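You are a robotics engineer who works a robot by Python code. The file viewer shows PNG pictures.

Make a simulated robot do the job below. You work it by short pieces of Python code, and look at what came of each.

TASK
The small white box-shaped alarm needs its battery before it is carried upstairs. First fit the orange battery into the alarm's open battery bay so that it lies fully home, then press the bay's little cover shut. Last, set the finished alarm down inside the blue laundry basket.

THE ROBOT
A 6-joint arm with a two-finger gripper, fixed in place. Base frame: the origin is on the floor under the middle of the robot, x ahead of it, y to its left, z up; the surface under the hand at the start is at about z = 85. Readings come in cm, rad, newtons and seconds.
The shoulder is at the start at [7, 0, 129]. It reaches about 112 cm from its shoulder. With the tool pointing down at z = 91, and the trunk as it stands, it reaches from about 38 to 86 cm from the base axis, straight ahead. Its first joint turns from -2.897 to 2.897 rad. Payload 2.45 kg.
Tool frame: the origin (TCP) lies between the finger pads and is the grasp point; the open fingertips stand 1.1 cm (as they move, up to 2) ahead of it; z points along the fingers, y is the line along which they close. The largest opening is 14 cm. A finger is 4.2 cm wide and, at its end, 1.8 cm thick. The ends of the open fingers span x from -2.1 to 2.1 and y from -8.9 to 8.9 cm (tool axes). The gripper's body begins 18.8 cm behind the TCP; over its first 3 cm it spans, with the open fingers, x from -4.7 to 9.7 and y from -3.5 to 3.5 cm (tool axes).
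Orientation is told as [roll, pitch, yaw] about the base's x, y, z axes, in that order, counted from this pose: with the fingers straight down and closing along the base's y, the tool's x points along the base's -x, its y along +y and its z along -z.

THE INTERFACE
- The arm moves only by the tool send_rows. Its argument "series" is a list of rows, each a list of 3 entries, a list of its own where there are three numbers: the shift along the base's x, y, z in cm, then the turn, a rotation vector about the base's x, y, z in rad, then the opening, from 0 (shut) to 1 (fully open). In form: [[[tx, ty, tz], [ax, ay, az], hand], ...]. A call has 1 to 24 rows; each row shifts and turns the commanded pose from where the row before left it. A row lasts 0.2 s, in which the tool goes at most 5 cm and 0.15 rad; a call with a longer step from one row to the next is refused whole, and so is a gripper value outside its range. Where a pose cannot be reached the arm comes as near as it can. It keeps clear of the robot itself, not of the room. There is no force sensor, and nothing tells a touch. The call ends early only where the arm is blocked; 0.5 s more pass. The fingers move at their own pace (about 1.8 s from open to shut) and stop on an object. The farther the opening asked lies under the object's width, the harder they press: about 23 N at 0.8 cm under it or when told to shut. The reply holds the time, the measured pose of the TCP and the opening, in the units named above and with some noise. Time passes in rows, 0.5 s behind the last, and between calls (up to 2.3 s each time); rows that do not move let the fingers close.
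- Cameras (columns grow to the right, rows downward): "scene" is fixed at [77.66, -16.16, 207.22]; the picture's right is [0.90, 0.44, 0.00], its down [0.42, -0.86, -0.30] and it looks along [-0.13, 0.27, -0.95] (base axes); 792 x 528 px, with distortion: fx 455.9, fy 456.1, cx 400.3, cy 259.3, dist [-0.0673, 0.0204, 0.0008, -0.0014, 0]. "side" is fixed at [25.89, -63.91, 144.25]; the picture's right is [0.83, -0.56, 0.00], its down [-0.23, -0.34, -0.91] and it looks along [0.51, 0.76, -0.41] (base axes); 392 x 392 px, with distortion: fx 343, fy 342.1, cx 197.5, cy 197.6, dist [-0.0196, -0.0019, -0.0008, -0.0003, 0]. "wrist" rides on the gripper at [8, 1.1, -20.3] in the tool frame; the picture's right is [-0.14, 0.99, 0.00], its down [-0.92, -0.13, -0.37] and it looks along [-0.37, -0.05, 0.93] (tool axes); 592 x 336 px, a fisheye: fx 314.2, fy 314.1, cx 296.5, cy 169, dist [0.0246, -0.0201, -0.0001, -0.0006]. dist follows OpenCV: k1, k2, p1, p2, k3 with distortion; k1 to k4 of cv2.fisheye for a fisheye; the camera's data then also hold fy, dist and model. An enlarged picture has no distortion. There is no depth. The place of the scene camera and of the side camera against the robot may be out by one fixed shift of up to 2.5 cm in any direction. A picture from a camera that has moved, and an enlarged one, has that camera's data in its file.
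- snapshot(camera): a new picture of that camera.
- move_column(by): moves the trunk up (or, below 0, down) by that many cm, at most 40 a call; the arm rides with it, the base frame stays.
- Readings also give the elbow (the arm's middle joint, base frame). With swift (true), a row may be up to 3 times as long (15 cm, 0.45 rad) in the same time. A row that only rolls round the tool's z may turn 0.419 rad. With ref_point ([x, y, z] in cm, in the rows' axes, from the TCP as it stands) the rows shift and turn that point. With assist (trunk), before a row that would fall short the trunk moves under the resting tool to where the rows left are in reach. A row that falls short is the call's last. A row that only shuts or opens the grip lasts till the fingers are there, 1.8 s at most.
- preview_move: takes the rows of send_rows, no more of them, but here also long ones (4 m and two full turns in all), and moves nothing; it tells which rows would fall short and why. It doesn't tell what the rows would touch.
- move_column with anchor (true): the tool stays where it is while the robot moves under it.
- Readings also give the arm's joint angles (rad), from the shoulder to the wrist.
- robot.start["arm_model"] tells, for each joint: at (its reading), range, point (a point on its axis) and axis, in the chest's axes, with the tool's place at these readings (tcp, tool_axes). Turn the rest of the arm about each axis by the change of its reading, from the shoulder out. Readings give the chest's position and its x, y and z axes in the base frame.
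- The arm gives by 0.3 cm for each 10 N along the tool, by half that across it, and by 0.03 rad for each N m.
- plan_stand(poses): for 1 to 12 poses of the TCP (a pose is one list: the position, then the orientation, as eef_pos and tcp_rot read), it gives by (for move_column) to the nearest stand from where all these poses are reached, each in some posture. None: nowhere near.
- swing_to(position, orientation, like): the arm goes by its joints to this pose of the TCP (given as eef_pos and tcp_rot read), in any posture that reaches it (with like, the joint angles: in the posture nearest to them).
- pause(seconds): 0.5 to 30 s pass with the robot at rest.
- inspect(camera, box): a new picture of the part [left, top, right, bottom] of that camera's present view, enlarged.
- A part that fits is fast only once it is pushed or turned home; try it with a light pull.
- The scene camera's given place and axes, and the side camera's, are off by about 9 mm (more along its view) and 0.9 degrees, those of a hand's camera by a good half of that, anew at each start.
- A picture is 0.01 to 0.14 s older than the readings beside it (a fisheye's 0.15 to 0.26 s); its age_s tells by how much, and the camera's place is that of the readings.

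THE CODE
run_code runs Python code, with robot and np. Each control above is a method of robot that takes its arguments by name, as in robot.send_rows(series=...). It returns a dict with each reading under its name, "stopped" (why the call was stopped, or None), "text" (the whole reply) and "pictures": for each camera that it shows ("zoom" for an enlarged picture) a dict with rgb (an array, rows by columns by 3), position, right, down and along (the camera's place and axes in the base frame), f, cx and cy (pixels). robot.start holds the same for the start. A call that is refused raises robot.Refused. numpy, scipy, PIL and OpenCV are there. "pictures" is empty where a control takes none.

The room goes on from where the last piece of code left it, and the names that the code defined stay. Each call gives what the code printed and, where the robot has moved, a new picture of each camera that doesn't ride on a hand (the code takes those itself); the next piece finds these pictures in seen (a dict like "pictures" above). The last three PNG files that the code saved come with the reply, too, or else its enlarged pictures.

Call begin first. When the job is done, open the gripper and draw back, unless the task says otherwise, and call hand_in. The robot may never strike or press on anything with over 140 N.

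Request:
begin()

```text
The code runs in /workdir/runs/start0.
time_s: 0.0
eef_pos: [61.94, 19.43, 134.3]
tcp_rot: [0.0, -0.001, 0.0]
width: 13.99
joint angles: [-0.339, 0.393, 0.0, 1.274, 0.0, 1.475, 0.339]
elbow: [25.47, 6.56, 166.11]
trunk travel left (down, up): [-10.0, 13.0]
chest position: [4.05, 0.04, 129.0]
chest axes: [[1.0, 0.0, 0.0], [0.0, 1.0, 0.0], [0.0, 0.0, 1.0]]
at 0 s; pictures: scene, side
```

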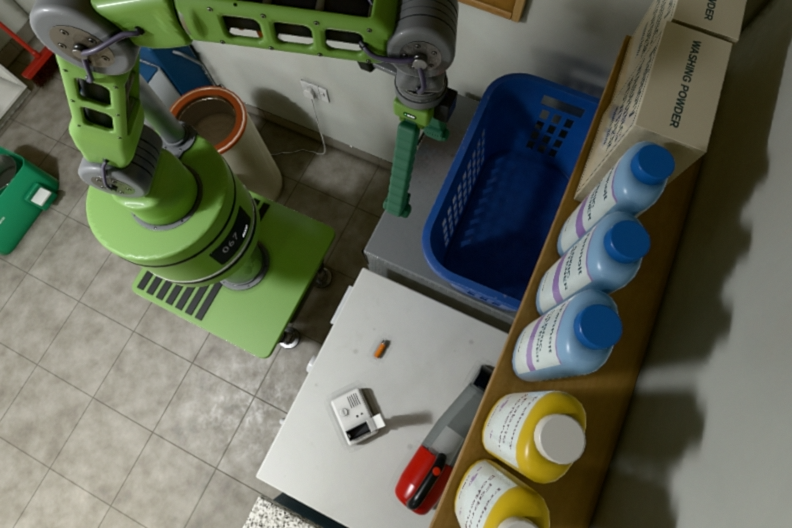

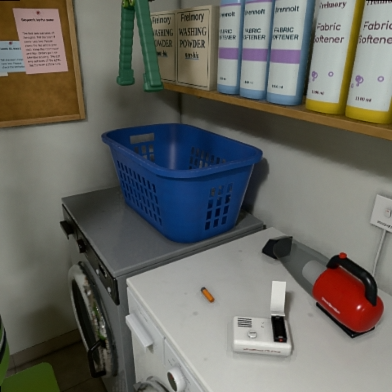

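```python
import json
print({k:(v if k not in('pictures','text') else None) for k,v in robot.start.items()})
from PIL import Image
def save(p,name,scale=1):
    im=Image.fromarray(np.asarray(p['rgb']).astype(np.uint8))
    if scale!=1: im=im.resize((int(im.width*scale),int(im.height*scale)),Image.LANCZOS)
    im.save(name)
r=robot.inspect(camera='scene',box=[310,325,430,455]);z1=r['pictures']['zoom'];save(z1,'z1.png')
print({k:v for k,v in z1.items() if k!='rgb'},z1['rgb'].shape)
r=robot.inspect(camera='side',box=[190,265,310,370]);z2=r['pictures']['zoom'];save(z2,'z2.png')
print({k:v for k,v in z2.items() if k!='rgb'},z2['rgb'].shape)
r=robot.snapshot(camera='wrist');w=r['pictures']['wrist'];save(w,'w.png',2)
print({k:v for k,v in w.items() if k!='rgb'})
```

```text
{'stopped': None, 'text': None, 'time_s': 0.0, 'eef_pos': [61.94, 19.43, 134.3], 'tcp_rot': [0.0, -0.001, 0.0], 'width': 13.99, 'joint angles': [-0.339, 0.393, 0.0, 1.274, 0.0, 1.475, 0.339], 'elbow': [25.47, 6.56, 166.11], 'trunk travel left (down, up)': [-10.0, 13.0], 'chest position': [4.05, 0.04, 129.0], 'chest axes': [[1.0, 0.0, 0.0], [0.0, 1.0, 0.0], [0.0, 0.0, 1.0]], 'pictures': None, 'arm_model': {'at': [-0.33877, 0.3927, 0.0, 1.27479, 0.0, 1.47411, 0.33877], 'range': [[-2.86234, 2.86234], [-1.46608, 2.05949], [0.0, 0.0], [0.03491, 2.56563], [-2.86234, 2.86234], [-2.00713, 2.00713], [-3.00197, 3.00197]], 'point': [[3.0, 0.0, -17.5], [3.0, 0.0, 0.0], [7.5, 1.59, 11.53], [21.51, 6.52, 36.9], [33.41, 10.71, 39.7], [57.92, 19.35, 37.18], [57.92, 19.35, 30.18]], 'axis': [[0.0, 0.0, -1.0], [-0.3323, 0.9432, 0.0], [0.0, 0.0, 0.0], [-0.3323, 0.9432, 0.0], [0.9388, 0.3307, -0.0965], [-0.3323, 0.9432, 0.0], [0.0001, 0.0, -1.0]], 'slides': [False, False, False, False, False, False, False], 'tcp': [57.92, 19.35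, 5.18], 'tool_axes': [[-1.0, 0.0, -0.0001], [0.0, 1.0, 0.0], [0.0001, 0.0, -1.0]]}}
{'position': array([ 77.66, -16.16, 207.22]), 'right': array([0.8995, 0.4369, 0.    ]), 'down': array([ 0.4168, -0.858 , -0.3003]), 'along': array([-0.1312,  0.2701, -0.9538]), 'f': 1803.4, 'cx': 517.0, 'cy': -260.1, 'age_s': 0.028} (524, 792, 3)
{'position': array([ 25.89, -63.91, 144.25]), 'right': array([ 0.8315, -0.5555,  0.    ]), 'down': array([-0.2251, -0.337 , -0.9142]), 'along': array([ 0.5078,  0.7602, -0.4053]), 'f': 1110.5, 'cx': 24.3, 'cy': -195.9, 'age_s': 0.024} (392, 392, 3)
{'position': array([ 54.  ,  20.4 , 154.52]), 'right': array([ 1.376e-01,  9.905e-01, -2.000e-04]), 'down': array([ 0.921 , -0.1278,  0.368 ]), 'along': array([ 0.3644, -0.0509, -0.9299]), 'f': 314.2, 'cx': 296.5, 'cy': 169.0, 'fy': 314.1, 'dist': array([ 0.0246, -0.0201, -0.0001, -0.0006]), 'model': 'fisheye', 'age_s': 0.238}
at 0 s; pictures: z1.png, z2.png, w.png
```

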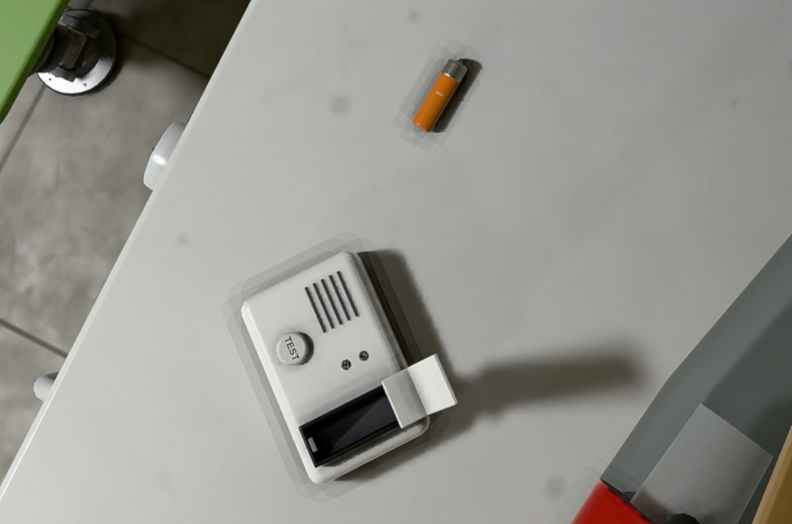

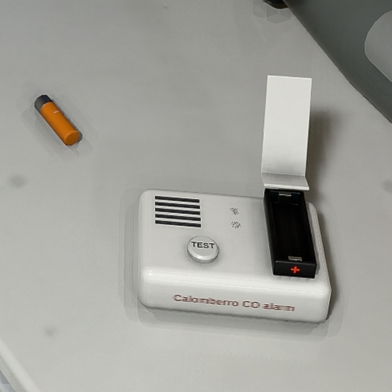

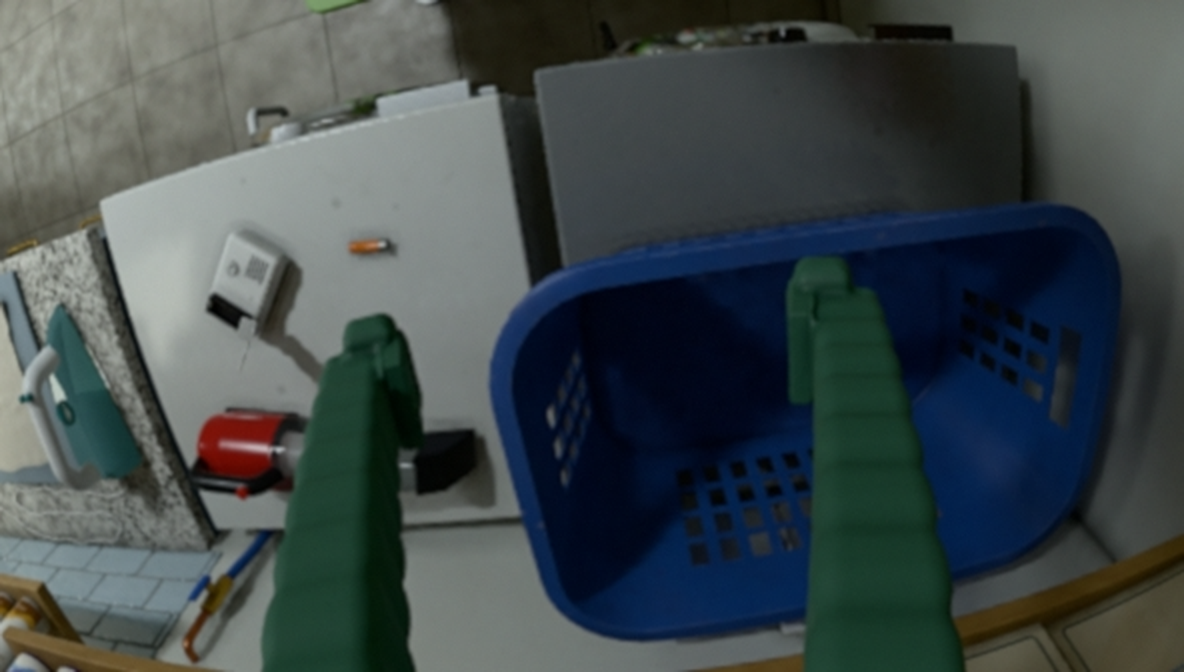

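```python
import cv2
from scipy.spatial.transform import Rotation as R
def ray(p,u,v):
    if p.get('model')=='fisheye':
        K=np.array([[p['f'],0,p['cx']],[0,p.get('fy',p['f']),p['cy']],[0,0,1.]])
        x,y=cv2.fisheye.undistortPoints(np.array([[[u,v]]],float),K,np.array(p['dist'],float))[0,0]
    elif 'dist' in p:
        K=np.array([[p['f'],0,p['cx']],[0,p.get('fy',p['f']),p['cy']],[0,0,1.]])
        x,y=cv2.undistortPoints(np.array([[[u,v]]],float),K,np.array(p['dist'],float))[0,0]
    else:
        x=(u-p['cx'])/p['f'];y=(v-p['cy'])/p['f']
    d=x*np.array(p['right'])+y*np.array(p['down'])+np.array(p['along'])
    return np.array(p['position'],float),d/np.linalg.norm(d)
def onz(p,u,v,z):
    o,d=ray(p,u,v);return o+d*(z-o[2])/d[2]
def tri(*rs):
    A=np.zeros((3,3));b=np.zeros(3)
    for o,d in rs:
        M=np.eye(3)-np.outer(d,d);A+=M;b+=M@o
    x=np.linalg.solve(A,b)
    return x,[float(np.linalg.norm(np.cross(x-o,d))) for o,d in rs]
def proj(p,X):
    X=np.atleast_2d(np.array(X,float))-np.array(p['position'])
    c=np.stack([X@p['right'],X@p['down'],X@p['along']],1)
    K=np.array([[p['f'],0,p['cx']],[0,p.get('fy',p['f']),p['cy']],[0,0,1.]])
    if p.get('model')=='fisheye':
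        return cv2.fisheye.projectPoints(c[None],np.zeros(3),np.zeros(3),K,np.array(p['dist'],float))[0][0]
    if 'dist' in p:
        return cv2.projectPoints(c,np.zeros(3),np.zeros(3),K,np.array(p['dist'],float))[0][:,0]
    return np.stack([c[:,0]/c[:,2]*p['f']+p['cx'],c[:,1]/c[:,2]*p['f']+p['cy']],1)
np.set_printoptions(precision=2,suppress=True)
print('bat grey',tri(ray(z1,455,68),ray(z2,43,101)))
print('bat orange',tri(ray(z1,421,126),ray(z2,72,138)))
print('test',tri(ray(z1,292,349),ray(z2,203,246)))
print('lid top L',tri(ray(z1,436,354),ray(z2,267,76)))
print('lid top R',tri(ray(z1,457,403),ray(z2,311,78)))
print('bay near L',tri(ray(z1,299,427),ray(z2,273,264)))
print('bay near R',tri(ray(z1,315,467),ray(z2,315,266)))
r=robot.inspect(camera='scene',box=[325,380,395,450]);z3=r['pictures']['zoom'];save(z3,'z1.png')
r=robot.inspect(camera='side',box=[245,280,310,355]);z4=r['pictures']['zoom'];save(z4,'z2.png',2)
r=robot.inspect(camera='side',box=[180,270,240,325]);z5=r['pictures']['zoom'];save(z5,'z3.png',2)
```

```text
bat grey (array([67.36, -4.32, 85.76]), [0.12887622296150822, 0.12887622296149623])
bat orange (array([67.03, -8.72, 85.27]), [0.17686012685692867, 0.17686012685692246])
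test (array([ 66.14, -24.62,  88.06]), [0.11039355770903402, 0.11039355770901736])
lid top L (array([ 74.7 , -20.76,  95.67]), [0.26303464396786336, 0.2630346439678732])
lid top R (array([ 77.01, -22.65,  95.72]), [0.27650451047401675, 0.276504510474014])
bay near L (array([ 68.69, -28.43,  88.32]), [0.09574112128481285, 0.09574112128483592])
bay near R (array([ 70.69, -30.07,  88.42]), [0.15126217102684728, 0.15126217102684425])
at 0 s; pictures: z1.png, z2.png, z3.png
```

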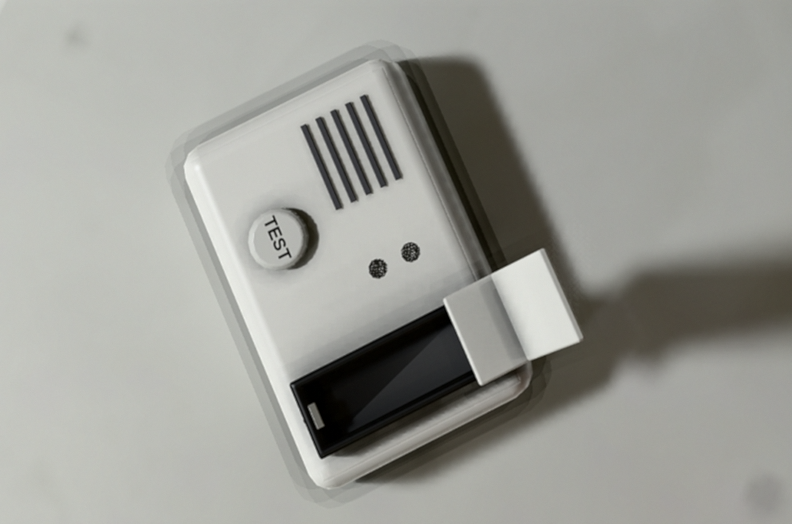

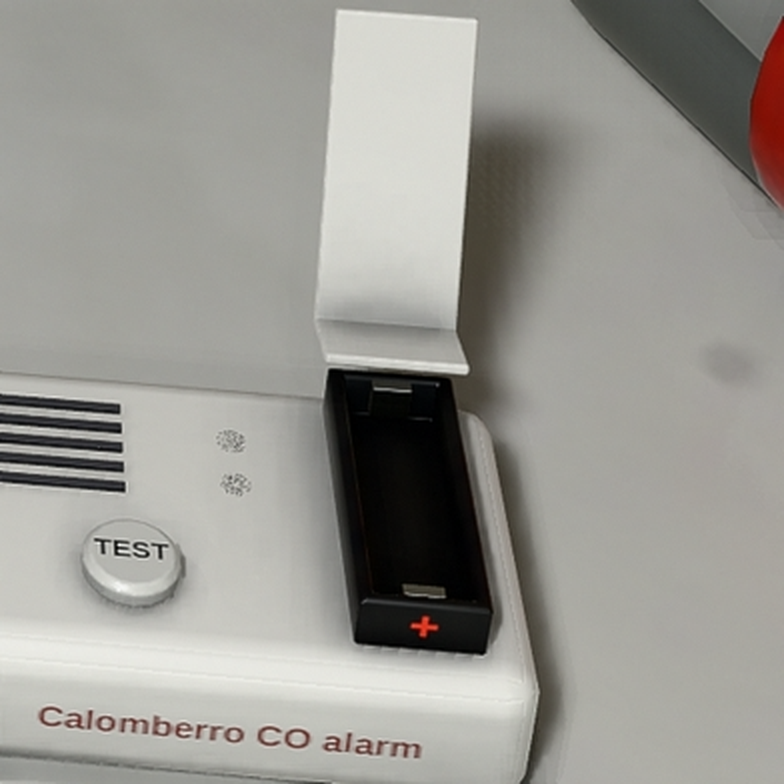

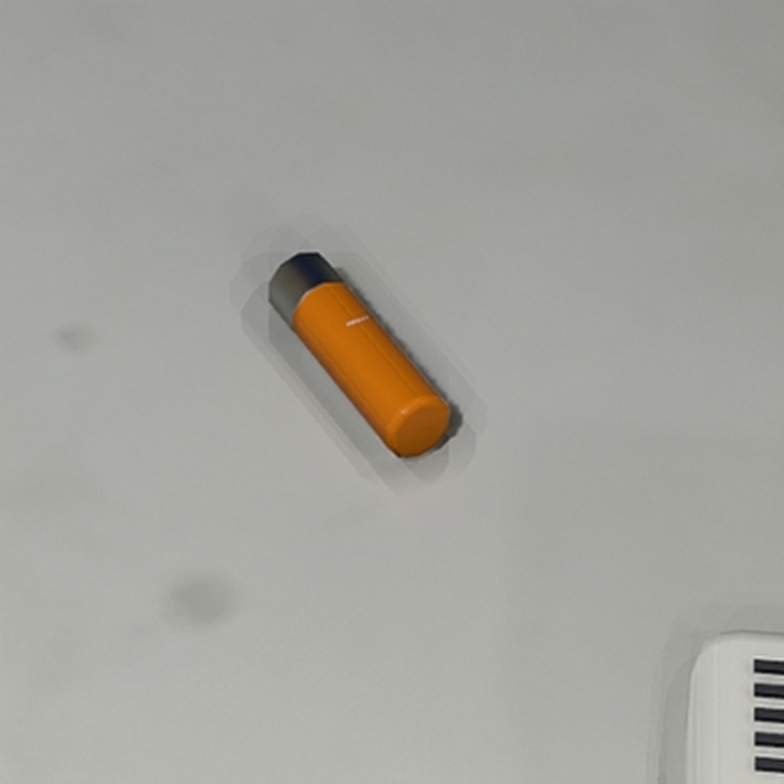

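```python
S=robot.start['pictures']['scene'];D=robot.start['pictures']['side']
def plane(p,a,b):
    o,d1=ray(p,*a);_,d2=ray(p,*b);n=np.cross(d1,d2);return o,n/np.linalg.norm(n)
def rayplane(r,pl):
    o,d=r;q,n=pl;return o+d*((q-o)@n)/(d@n)
pl=plane(D,(165,83),(391,131))
for uv in [(628,37),(560,215),(500,370),(432,525)]:
    print('shelf',rayplane(ray(S,*uv),pl))
for uv in [(363,268),(257,477),(505,333)]:
    print('top',onz(S,*uv,85))
print(tri(ray(S,363,268),ray(D,127,279)))
for uv in [(424,240),(445,280),(490,85),(515,73),(515,310)]:
    print('basket rim at 109',onz(S,*uv,109))
print('vac',tri(ray(S,437,472),ray(D,343,256)))
save(S,'s.png',2);save(D,'d.png',2.5)
```

```text
shelf [ 89.2   70.57 132.22]
shelf [ 89.68  25.67 131.26]
shelf [ 90.27  -4.46 130.55]
shelf [ 89.98 -30.38 130.13]
top [52.59 11.61 85.  ]
top [ 53.63 -48.03  85.  ]
top [95.26 12.08 85.  ]
(array([52.68, 11.54, 85.09]), [0.08305228315300045, 0.08305228315302048])
basket rim at 109 [ 67.01  18.19 109.  ]
basket rim at 109 [ 75.23  11.66 109.  ]
basket rim at 109 [ 64.4   64.74 109.  ]
basket rim at 109 [ 68.89  71.32 109.  ]
basket rim at 109 [ 91.89  12.17 109.  ]
vac (array([ 91.64, -26.31,  99.16]), [0.38346252606236914, 0.3834625260623645])
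at 0 s; pictures: s.png, d.png
```

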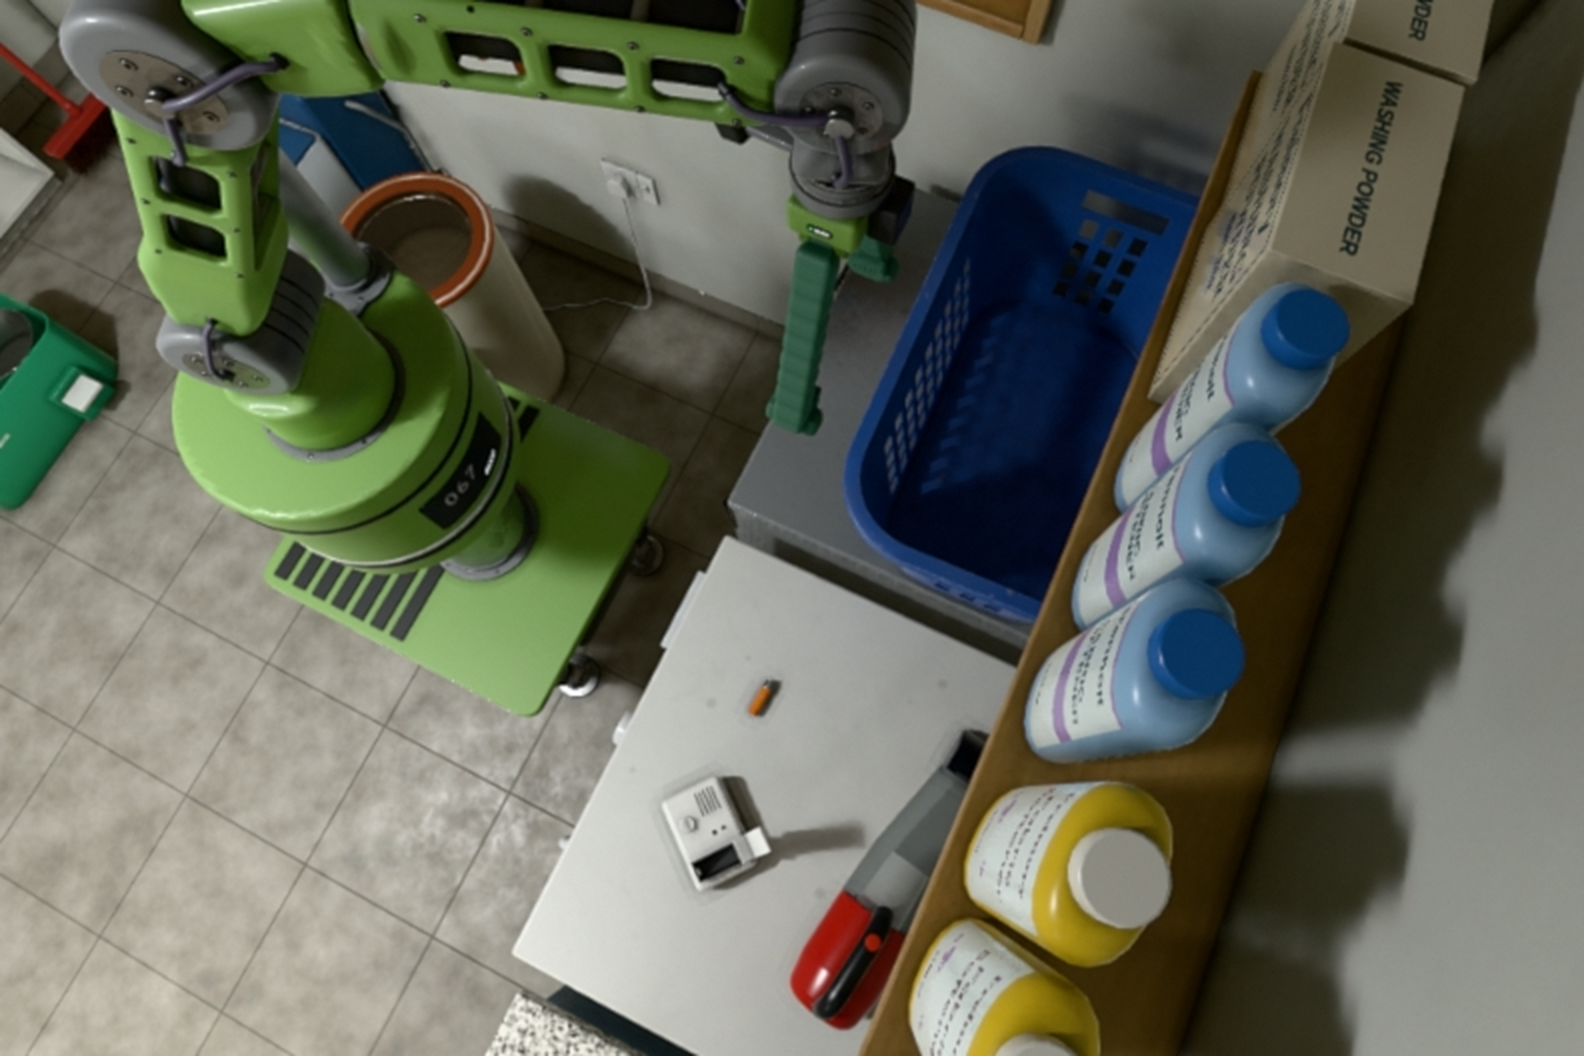

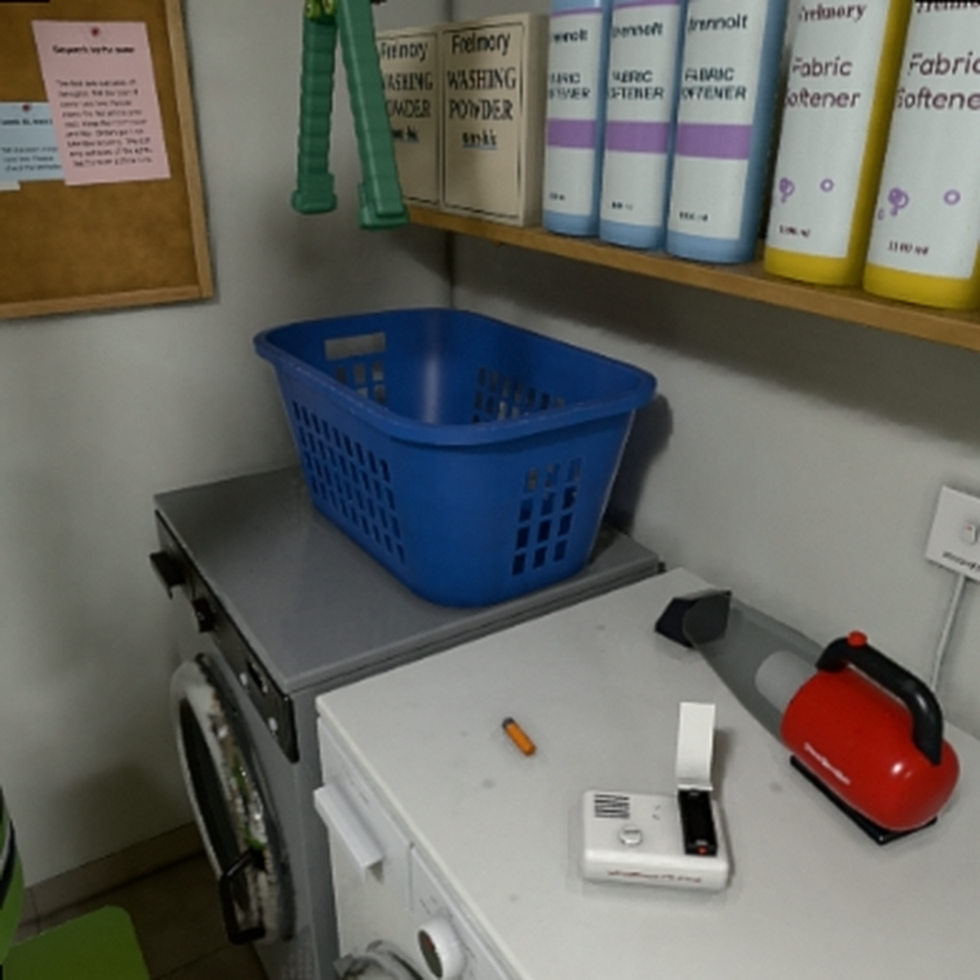

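```python
R0=np.diag([-1.,1,-1])
def Rm(rpy): return R.from_euler('xyz',rpy).as_matrix()@R0
def rpy(M): return R.from_matrix(M@R0.T).as_euler('xyz')
st={'p':np.array(robot.start['eef_pos'],float),'R':Rm([0,0,0]),'g':1.0,'last':robot.start}
def show(r):
    print('t',r['time_s'],'pos',r['eef_pos'],'rot',r['tcp_rot'],'w',r['width'],'q',r['joint angles'],'stop',r['stopped'],'chest',r['chest position'][2])
def mkrows(p,M,g,v,w,n=None):
    dp=p-st['p'];rv=R.from_matrix(M@st['R'].T).as_rotvec()
    if n is None: n=max(1,int(np.ceil(max(np.linalg.norm(dp)/v,np.linalg.norm(rv)/w))))
    return [[(dp/n).tolist(),(rv/n).tolist(),float(g)] for _ in range(n)]
def send(rows,quiet=False,**kw):
    for i in range(0,len(rows),24):
        ch=rows[i:i+24]
        r=robot.send_rows(series=ch,**kw);st['last']=r
        for t,a,g in ch:
            st['p']=st['p']+np.array(t);st['R']=R.from_rotvec(a).as_matrix()@st['R'];st['g']=g
        if r['stopped']:
            print('STOPPED',r['text'])
            st['p']=np.array(r['eef_pos'],float);st['R']=Rm(r['tcp_rot'])
            break
    if not quiet: show(r); print('   cmd',st['p'],np.round(rpy(st['R']),3).tolist())
    return r
def go(p=None,M=None,g=None,v=3.0,w=0.12,n=None,quiet=False,**kw):
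    p=st['p'] if p is None else np.array(p,float)
    M=st['R'] if M is None else (Rm(M) if np.ndim(M)==1 else M)
    g=st['g'] if g is None else g
    return send(mkrows(p,M,g,v,w,n),quiet,**kw)
def grip(g,n=1):
    return send([[[0,0,0],[0,0,0],float(g)]]*n)
def snap(c='wrist',name=None,s=2):
    p=robot.snapshot(camera=c)['pictures'][c]
    if name: save(p,name,s)
    return p
def zoom(c,box,name=None,s=1):
    p=robot.inspect(camera=c,box=[int(round(b)) for b in box])['pictures']['zoom']
    if name: save(p,name,s)
    return p
def zoomat(c,X,half,name=None,s=1,cam=None):
    cam=cam or {'scene':S,'side':D}.get(c) or snap(c)
    u,v=proj(cam,X)[0];H,W=cam['rgb'].shape[:2]
    hx=half*W/H;hy=half
    u=min(max(u,hx),W-hx);v=min(max(v,hy),H-hy)
    return zoom(c,[u-hx,v-hy,u+hx,v+hy],name,s)
go([62,-8,130])
go([66,-7,108],[0,0,-np.pi/2])
wa=snap('wrist','w.png')
za=zoomat('wrist',[67.2,-6.5,85.7],35,'z1.png',2)
```

```text
t 2.5 pos [62.12, -7.91, 129.93] rot [0.002, -0.001, 0.0] w 13.99 q [0.147, 0.333, 0.0, 1.473, 0.005, 1.335, -0.148] stop None chest 129.0
   cmd [ 62.  -8. 130.] [0.0, 0.0, 0.0]
t 5.8 pos [66.0, -7.12, 107.95] rot [-0.004, 0.005, -1.577] w 13.99 q [0.12, 0.614, 0.0, 1.632, 0.003, 0.902, 1.454] stop None chest 129.0
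   cmd [ 66.  -7. 108.] [0.0, 0.0, -1.571]
at 6 s; pictures: scene, side, w.png, z1.png
```

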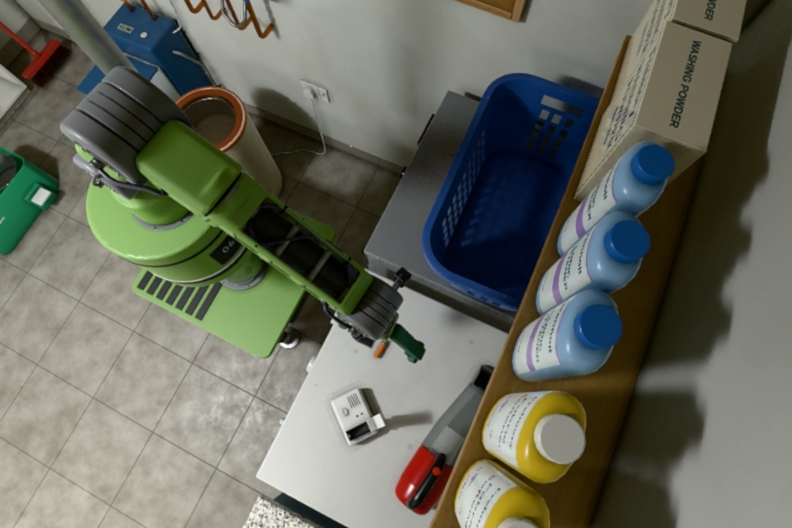

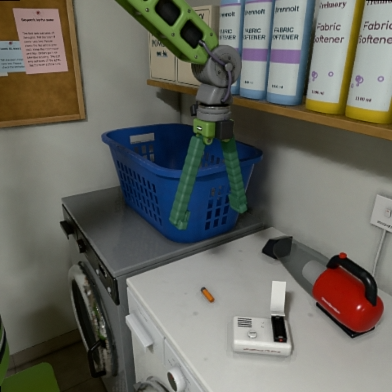

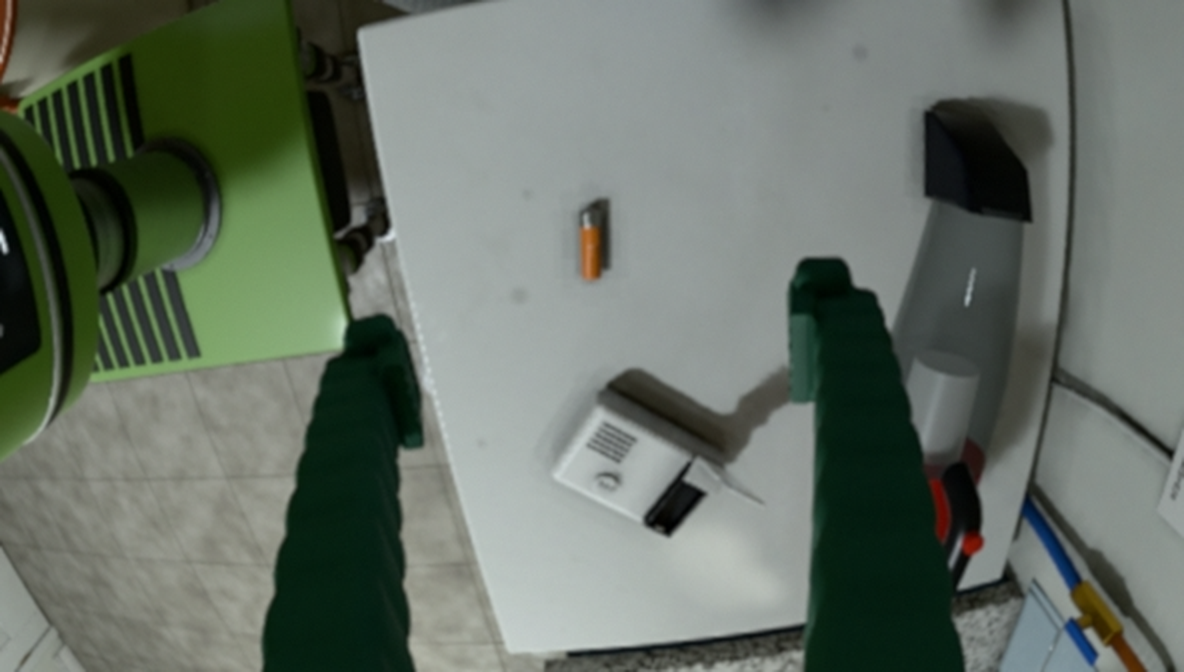

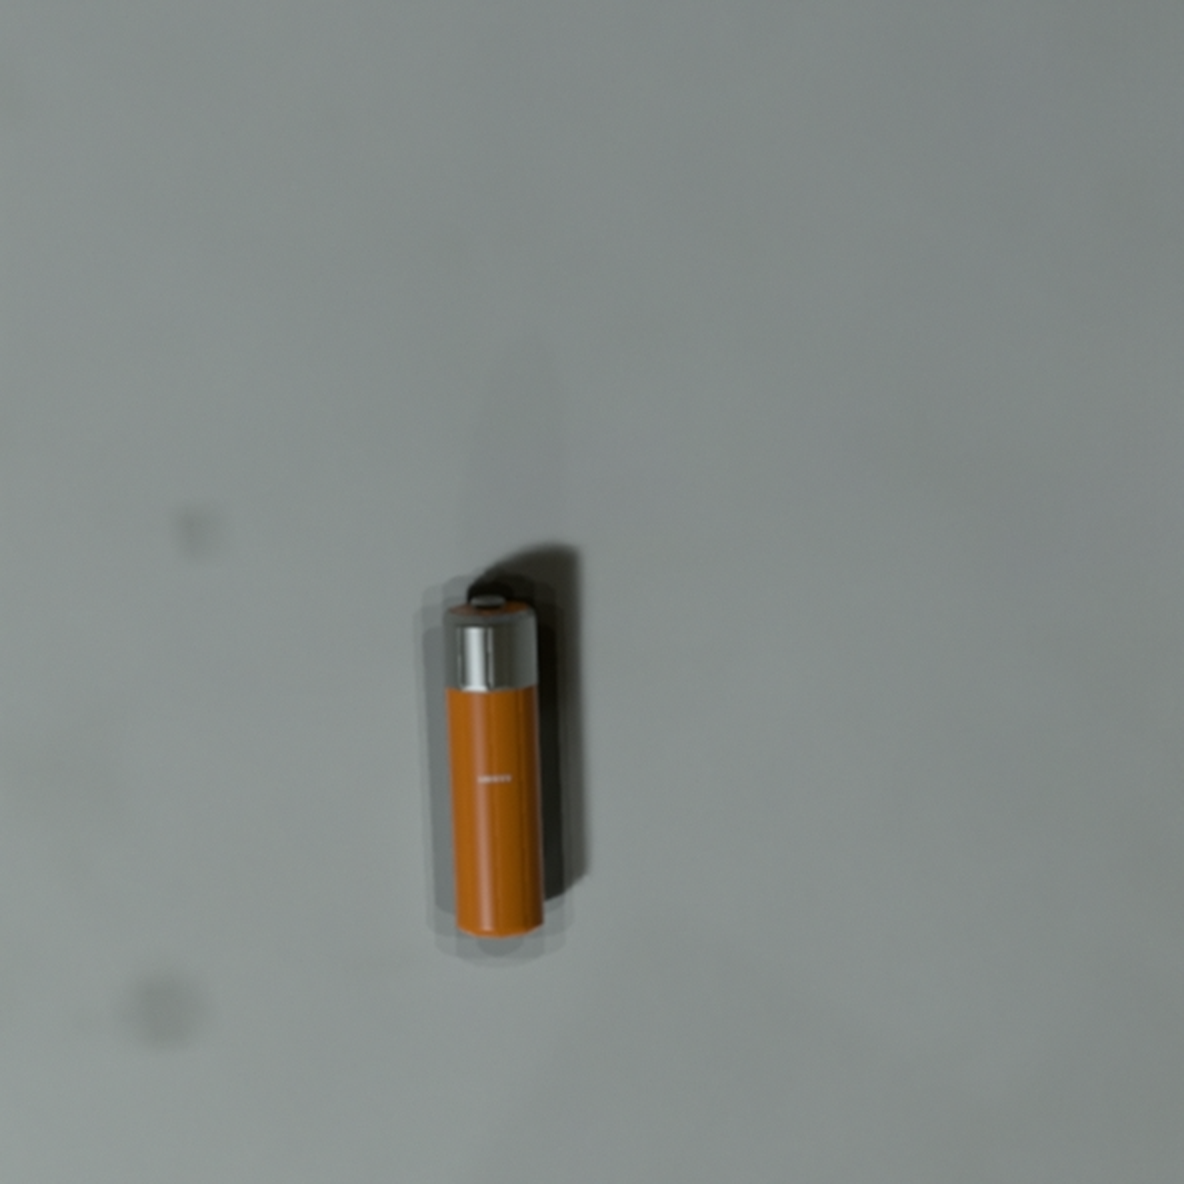

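```python
views={}
def zc(X,half,name=None,s=1,c='wrist'):
    cam={'scene':S,'side':D}.get(c) or snap(c)
    u,v=proj(cam,X)[0];H,W=cam['rgb'].shape[:2]
    hx=half*(1.5 if c=='scene' else 1)
    u=min(max(u,hx),W-hx);v=min(max(v,half),H-half)
    p=zoom(c,[u-hx,v-half,u+hx,v+half],name,s)
    rr=robot.pause(seconds=0.5) if False else st['last']
    p['tcp']=np.array(rr['eef_pos'],float);p['Rt']=Rm(rr['tcp_rot']);p['cmdp']=st['p'].copy();p['cmdR']=st['R'].copy()
    return p
go([68,-20,106],[0,0,-np.pi/2]);go([69,-26,101]);robot.pause(seconds=0.5)
views['a']=zc([70,-24.5,88],65,'z1.png',2)
go([70,-24,101],[0,0,0]);robot.pause(seconds=0.5)
views['b']=zc([70,-24.5,88],65,'z2.png',2)
go([72,-25,101],[0,0,0.9]);robot.pause(seconds=0.5)
views['c']=zc([70,-24.5,88],65,'z3.png',2)
for k in views: print({a:b for a,b in views[k].items() if a in('position','f','cx','cy','right','down','along')})
```

```text
t 7.2 pos [67.95, -20.22, 106.01] rot [-0.004, 0.002, -1.573] w 13.99 q [0.319, 0.737, 0.0, 1.457, 0.002, 0.951, 1.253] stop None chest 129.0
   cmd [ 68. -20. 106.] [0.0, 0.0, -1.571]
t 8.2 pos [69.05, -26.11, 100.98] rot [-0.004, 0.001, -1.573] w 13.99 q [0.4, 0.869, 0.0, 1.347, 0.002, 0.93, 1.173] stop None chest 129.0
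   cmd [ 69. -26. 101.] [0.0, 0.0, -1.571]
t 11.8 pos [70.02, -24.08, 100.86] rot [-0.003, -0.002, 0.001] w 13.99 q [0.365, 0.867, 0.0, 1.349, 0.0, 0.922, -0.365] stop None chest 129.0
   cmd [ 70. -24. 101.] [0.0, 0.0, 0.0]
t 14.3 pos [72.04, -25.11, 100.86] rot [-0.001, 0.005, 0.902] w 13.99 q [0.367, 0.922, 0.0, 1.239, -0.005, 0.979, -1.267] stop None chest 129.0
   cmd [ 72. -25. 101.] [0.0, 0.0, 0.9]
{'position': array([ 70.22, -17.95, 121.29]), 'right': array([ 0.99, -0.14, -0.  ]), 'down': array([-0.13, -0.92,  0.37]), 'along': array([-0.05, -0.37, -0.93]), 'f': 1339.8, 'cx': 265.3, 'cy': 566.1}
{'position': array([ 61.94, -22.96, 121.26]), 'right': array([ 0.14,  0.99, -0.  ]), 'down': array([ 0.92, -0.13,  0.37]), 'along': array([ 0.37, -0.05, -0.93]), 'f': 1357.7, 'cx': 312.2, 'cy': 498.4}
{'position': array([ 66.22, -30.58, 121.25]), 'right': array([-0.69,  0.72, -0.  ]), 'down': array([0.67, 0.64, 0.37]), 'along': array([ 0.27,  0.25, -0.93]), 'f': 1341.1, 'cx': 214.3, 'cy': 539.7}
at 15 s; pictures: scene, side, z1.png, z2.png, z3.png
```

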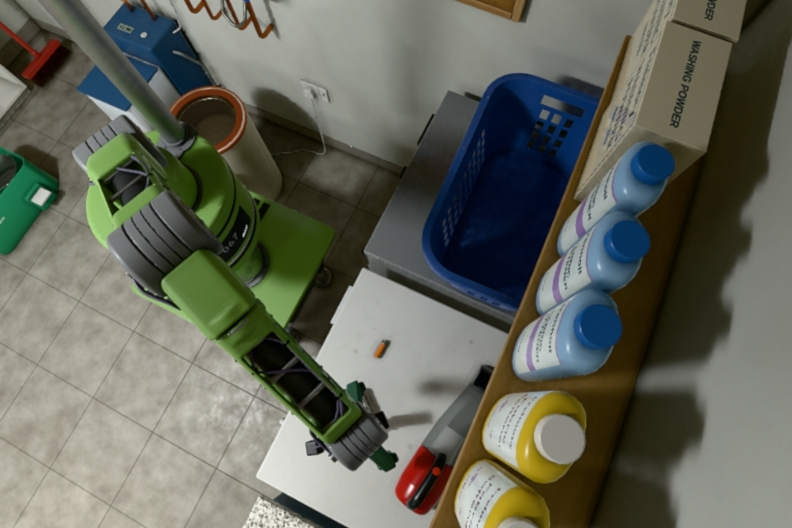

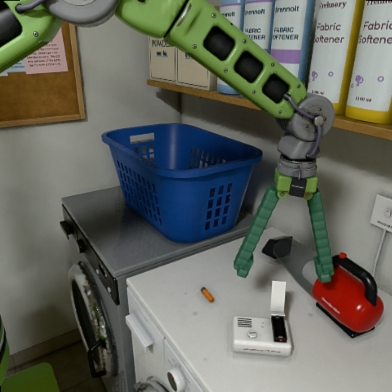

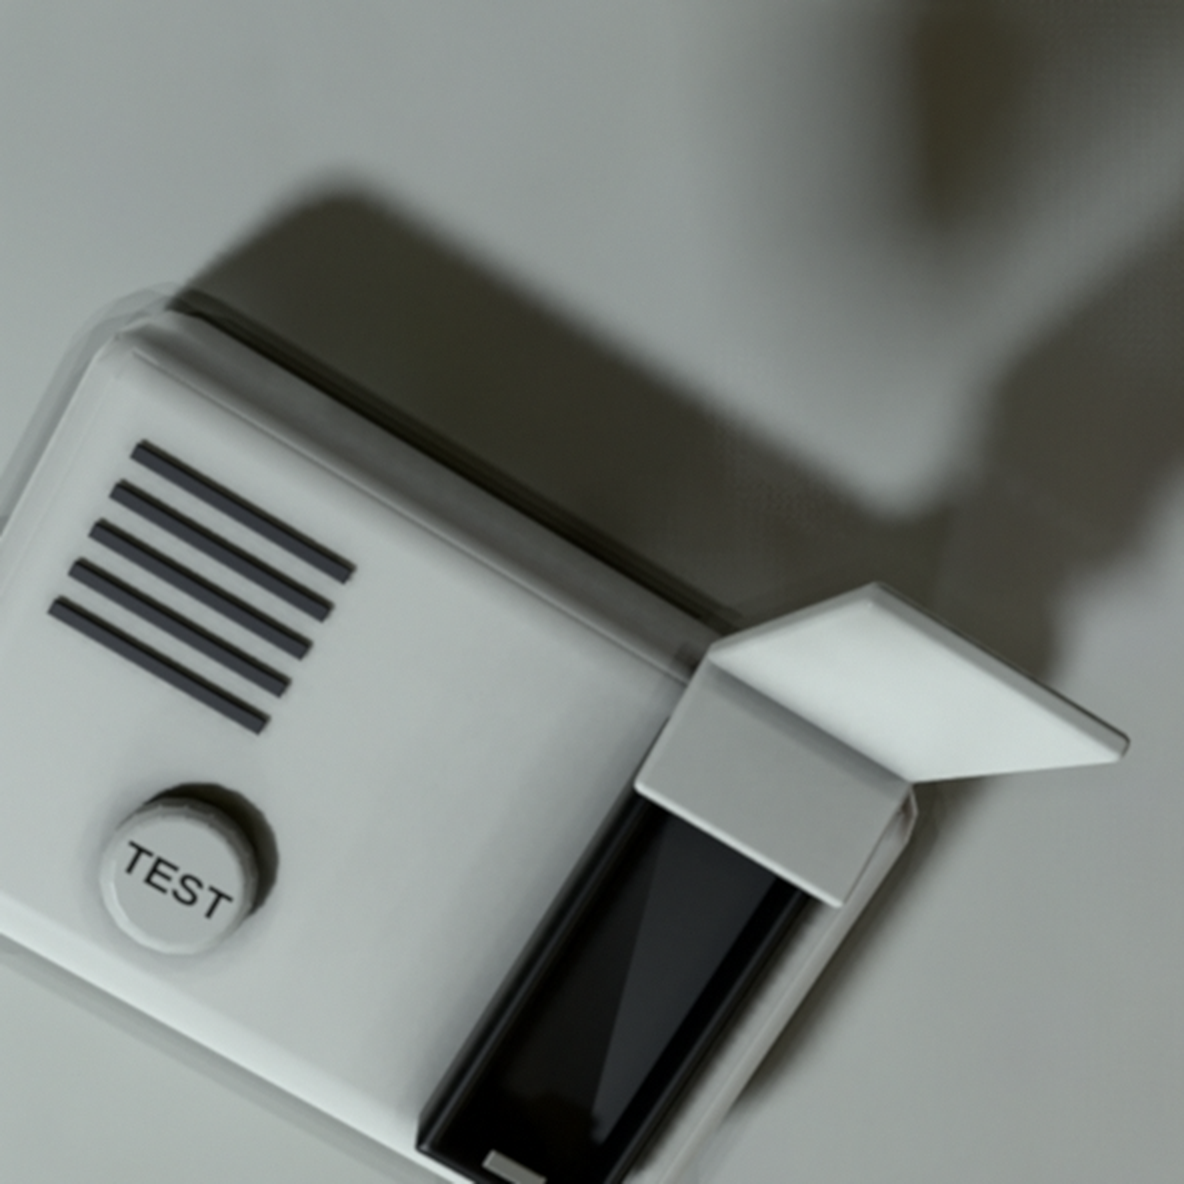

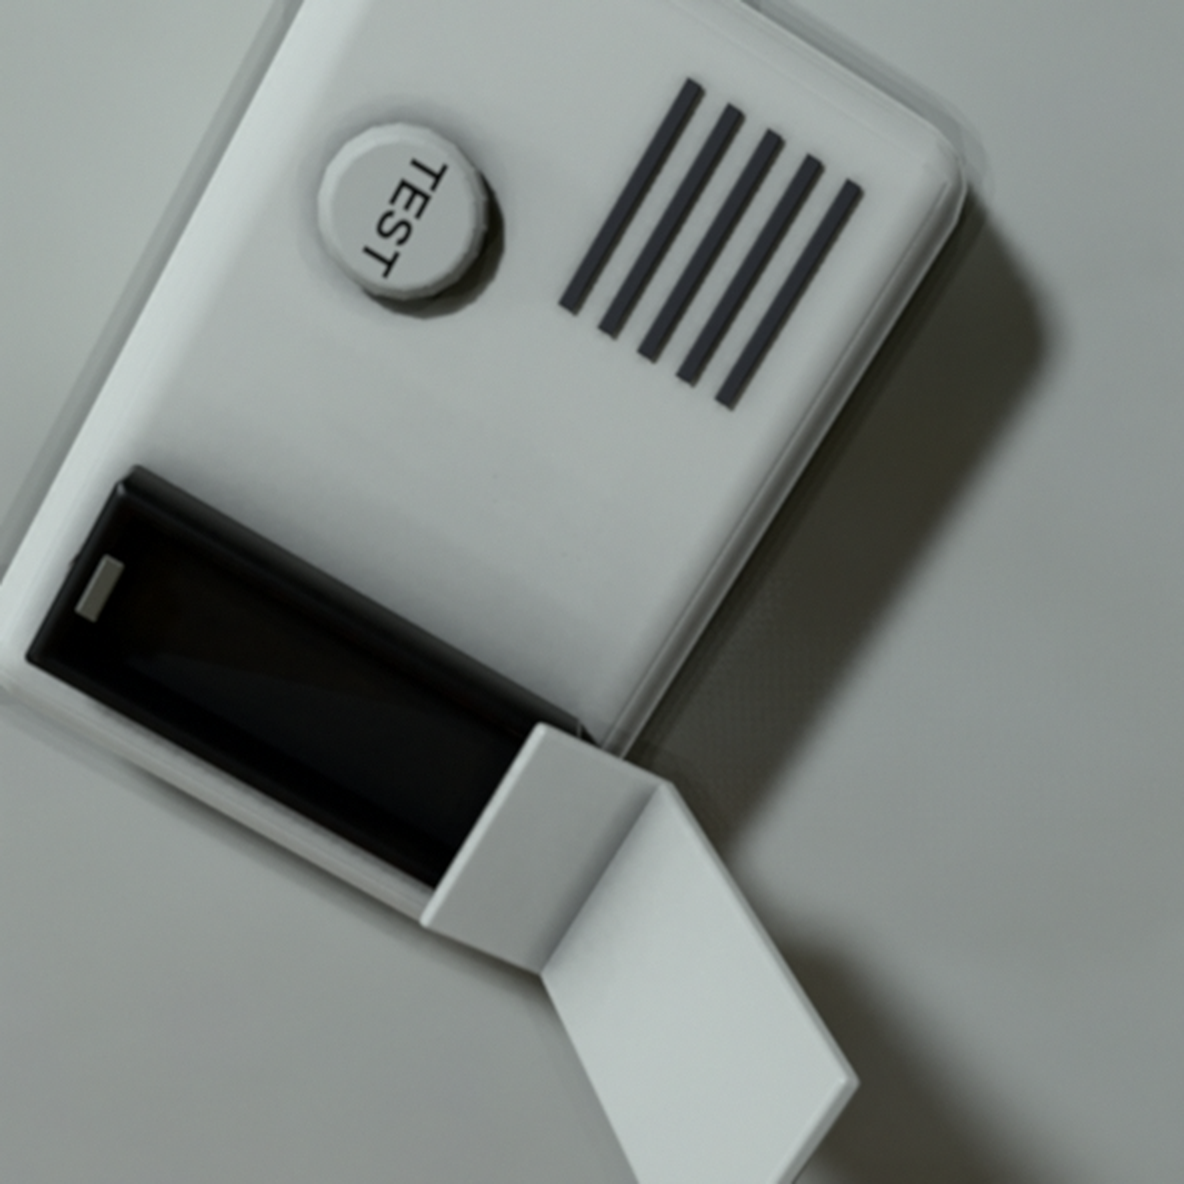

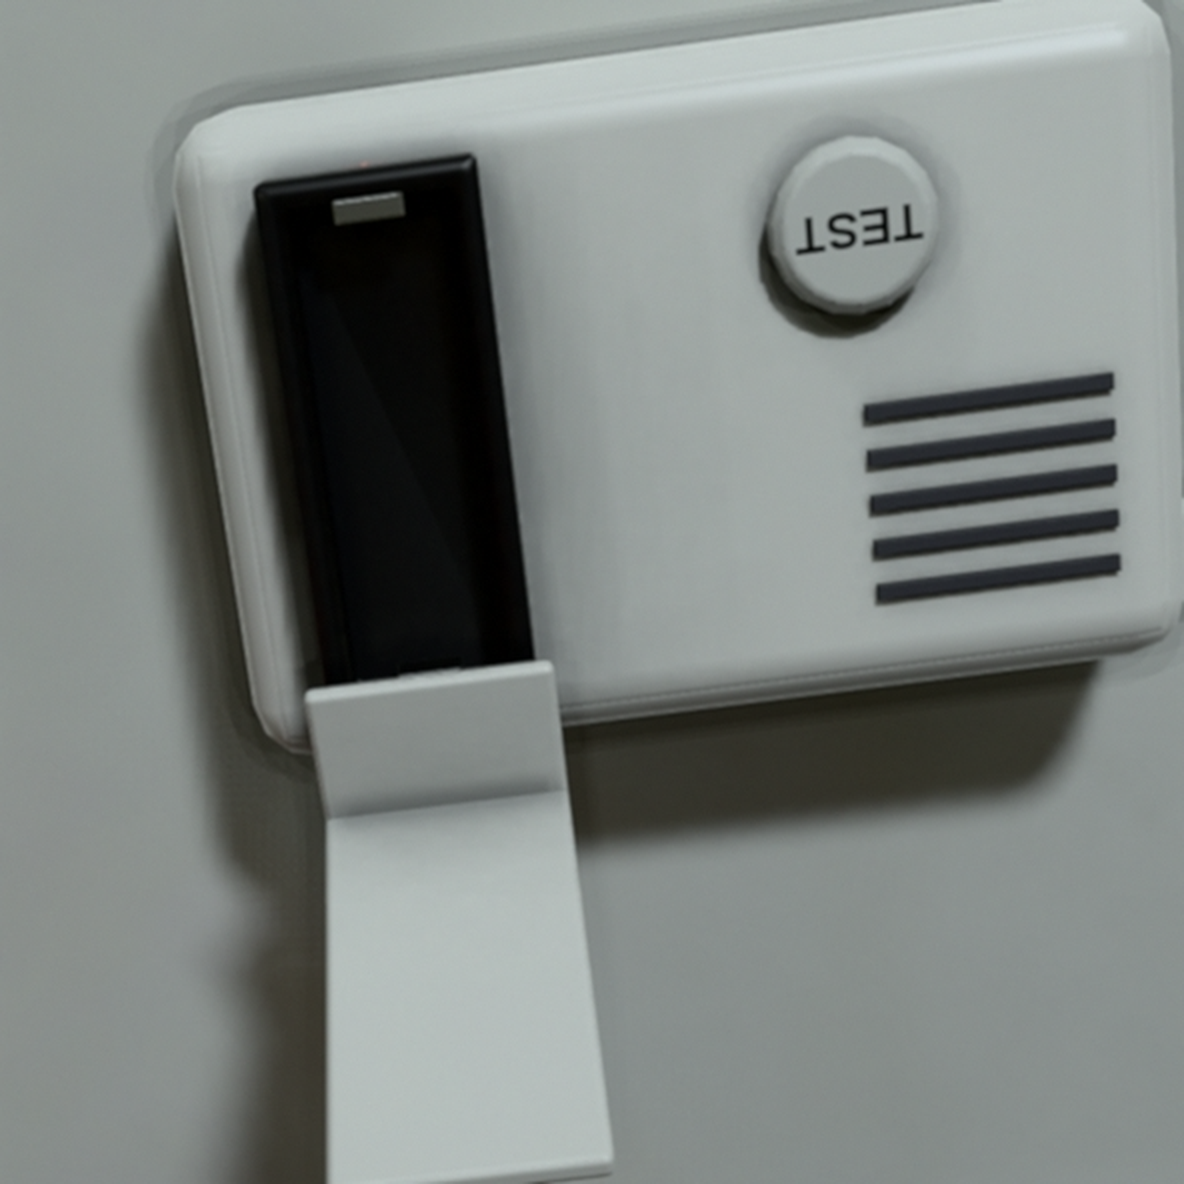

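```python
np.set_printoptions(precision=3,suppress=True)
for i in range(3):
    p=snap('wrist');print(p['position'],p['along'],p['right'])
def gam(p,name,s=2,g=0.5):
    a=(np.asarray(p['rgb'])/255.)**g*255
    save({'rgb':a},name,s)
yaw=0.93
ub=np.array([np.cos(yaw),np.sin(yaw),0]);vb=np.array([-np.sin(yaw),np.cos(yaw),0])
# view from plus side, oblique
M=R.from_rotvec(-vb*0.35).as_matrix()@Rm([0,0,yaw])
print(M[:,2])
go(np.array([72,-25.5,99])-ub*8,M);robot.pause(seconds=0.5)
views['d']=zc([71,-25,89],75);gam(views['d'],'z1.png')
views['d2']=zc([73.5,-23.7,88],28);gam(views['d2'],'z2.png')
```

```text
[ 66.22 -30.58 121.25] [ 0.268  0.251 -0.93 ] [-0.69   0.724 -0.003]
[ 66.22 -30.58 121.25] [ 0.268  0.251 -0.93 ] [-0.69   0.724 -0.003]
[ 66.22 -30.58 121.25] [ 0.268  0.251 -0.93 ] [-0.69   0.724 -0.003]
[ 0.205  0.275 -0.939]
t 15.9 pos [67.38, -31.92, 98.88] rot [-0.01, -0.354, 0.93] w 13.99 q [0.651, 0.922, 0.0, 1.363, 0.457, 0.906, -1.873] stop None chest 128.92
   cmd [ 67.217 -31.913  99.   ] [-0.0, -0.35, 0.93]
at 16 s; pictures: scene, side, z1.png, z2.png
```

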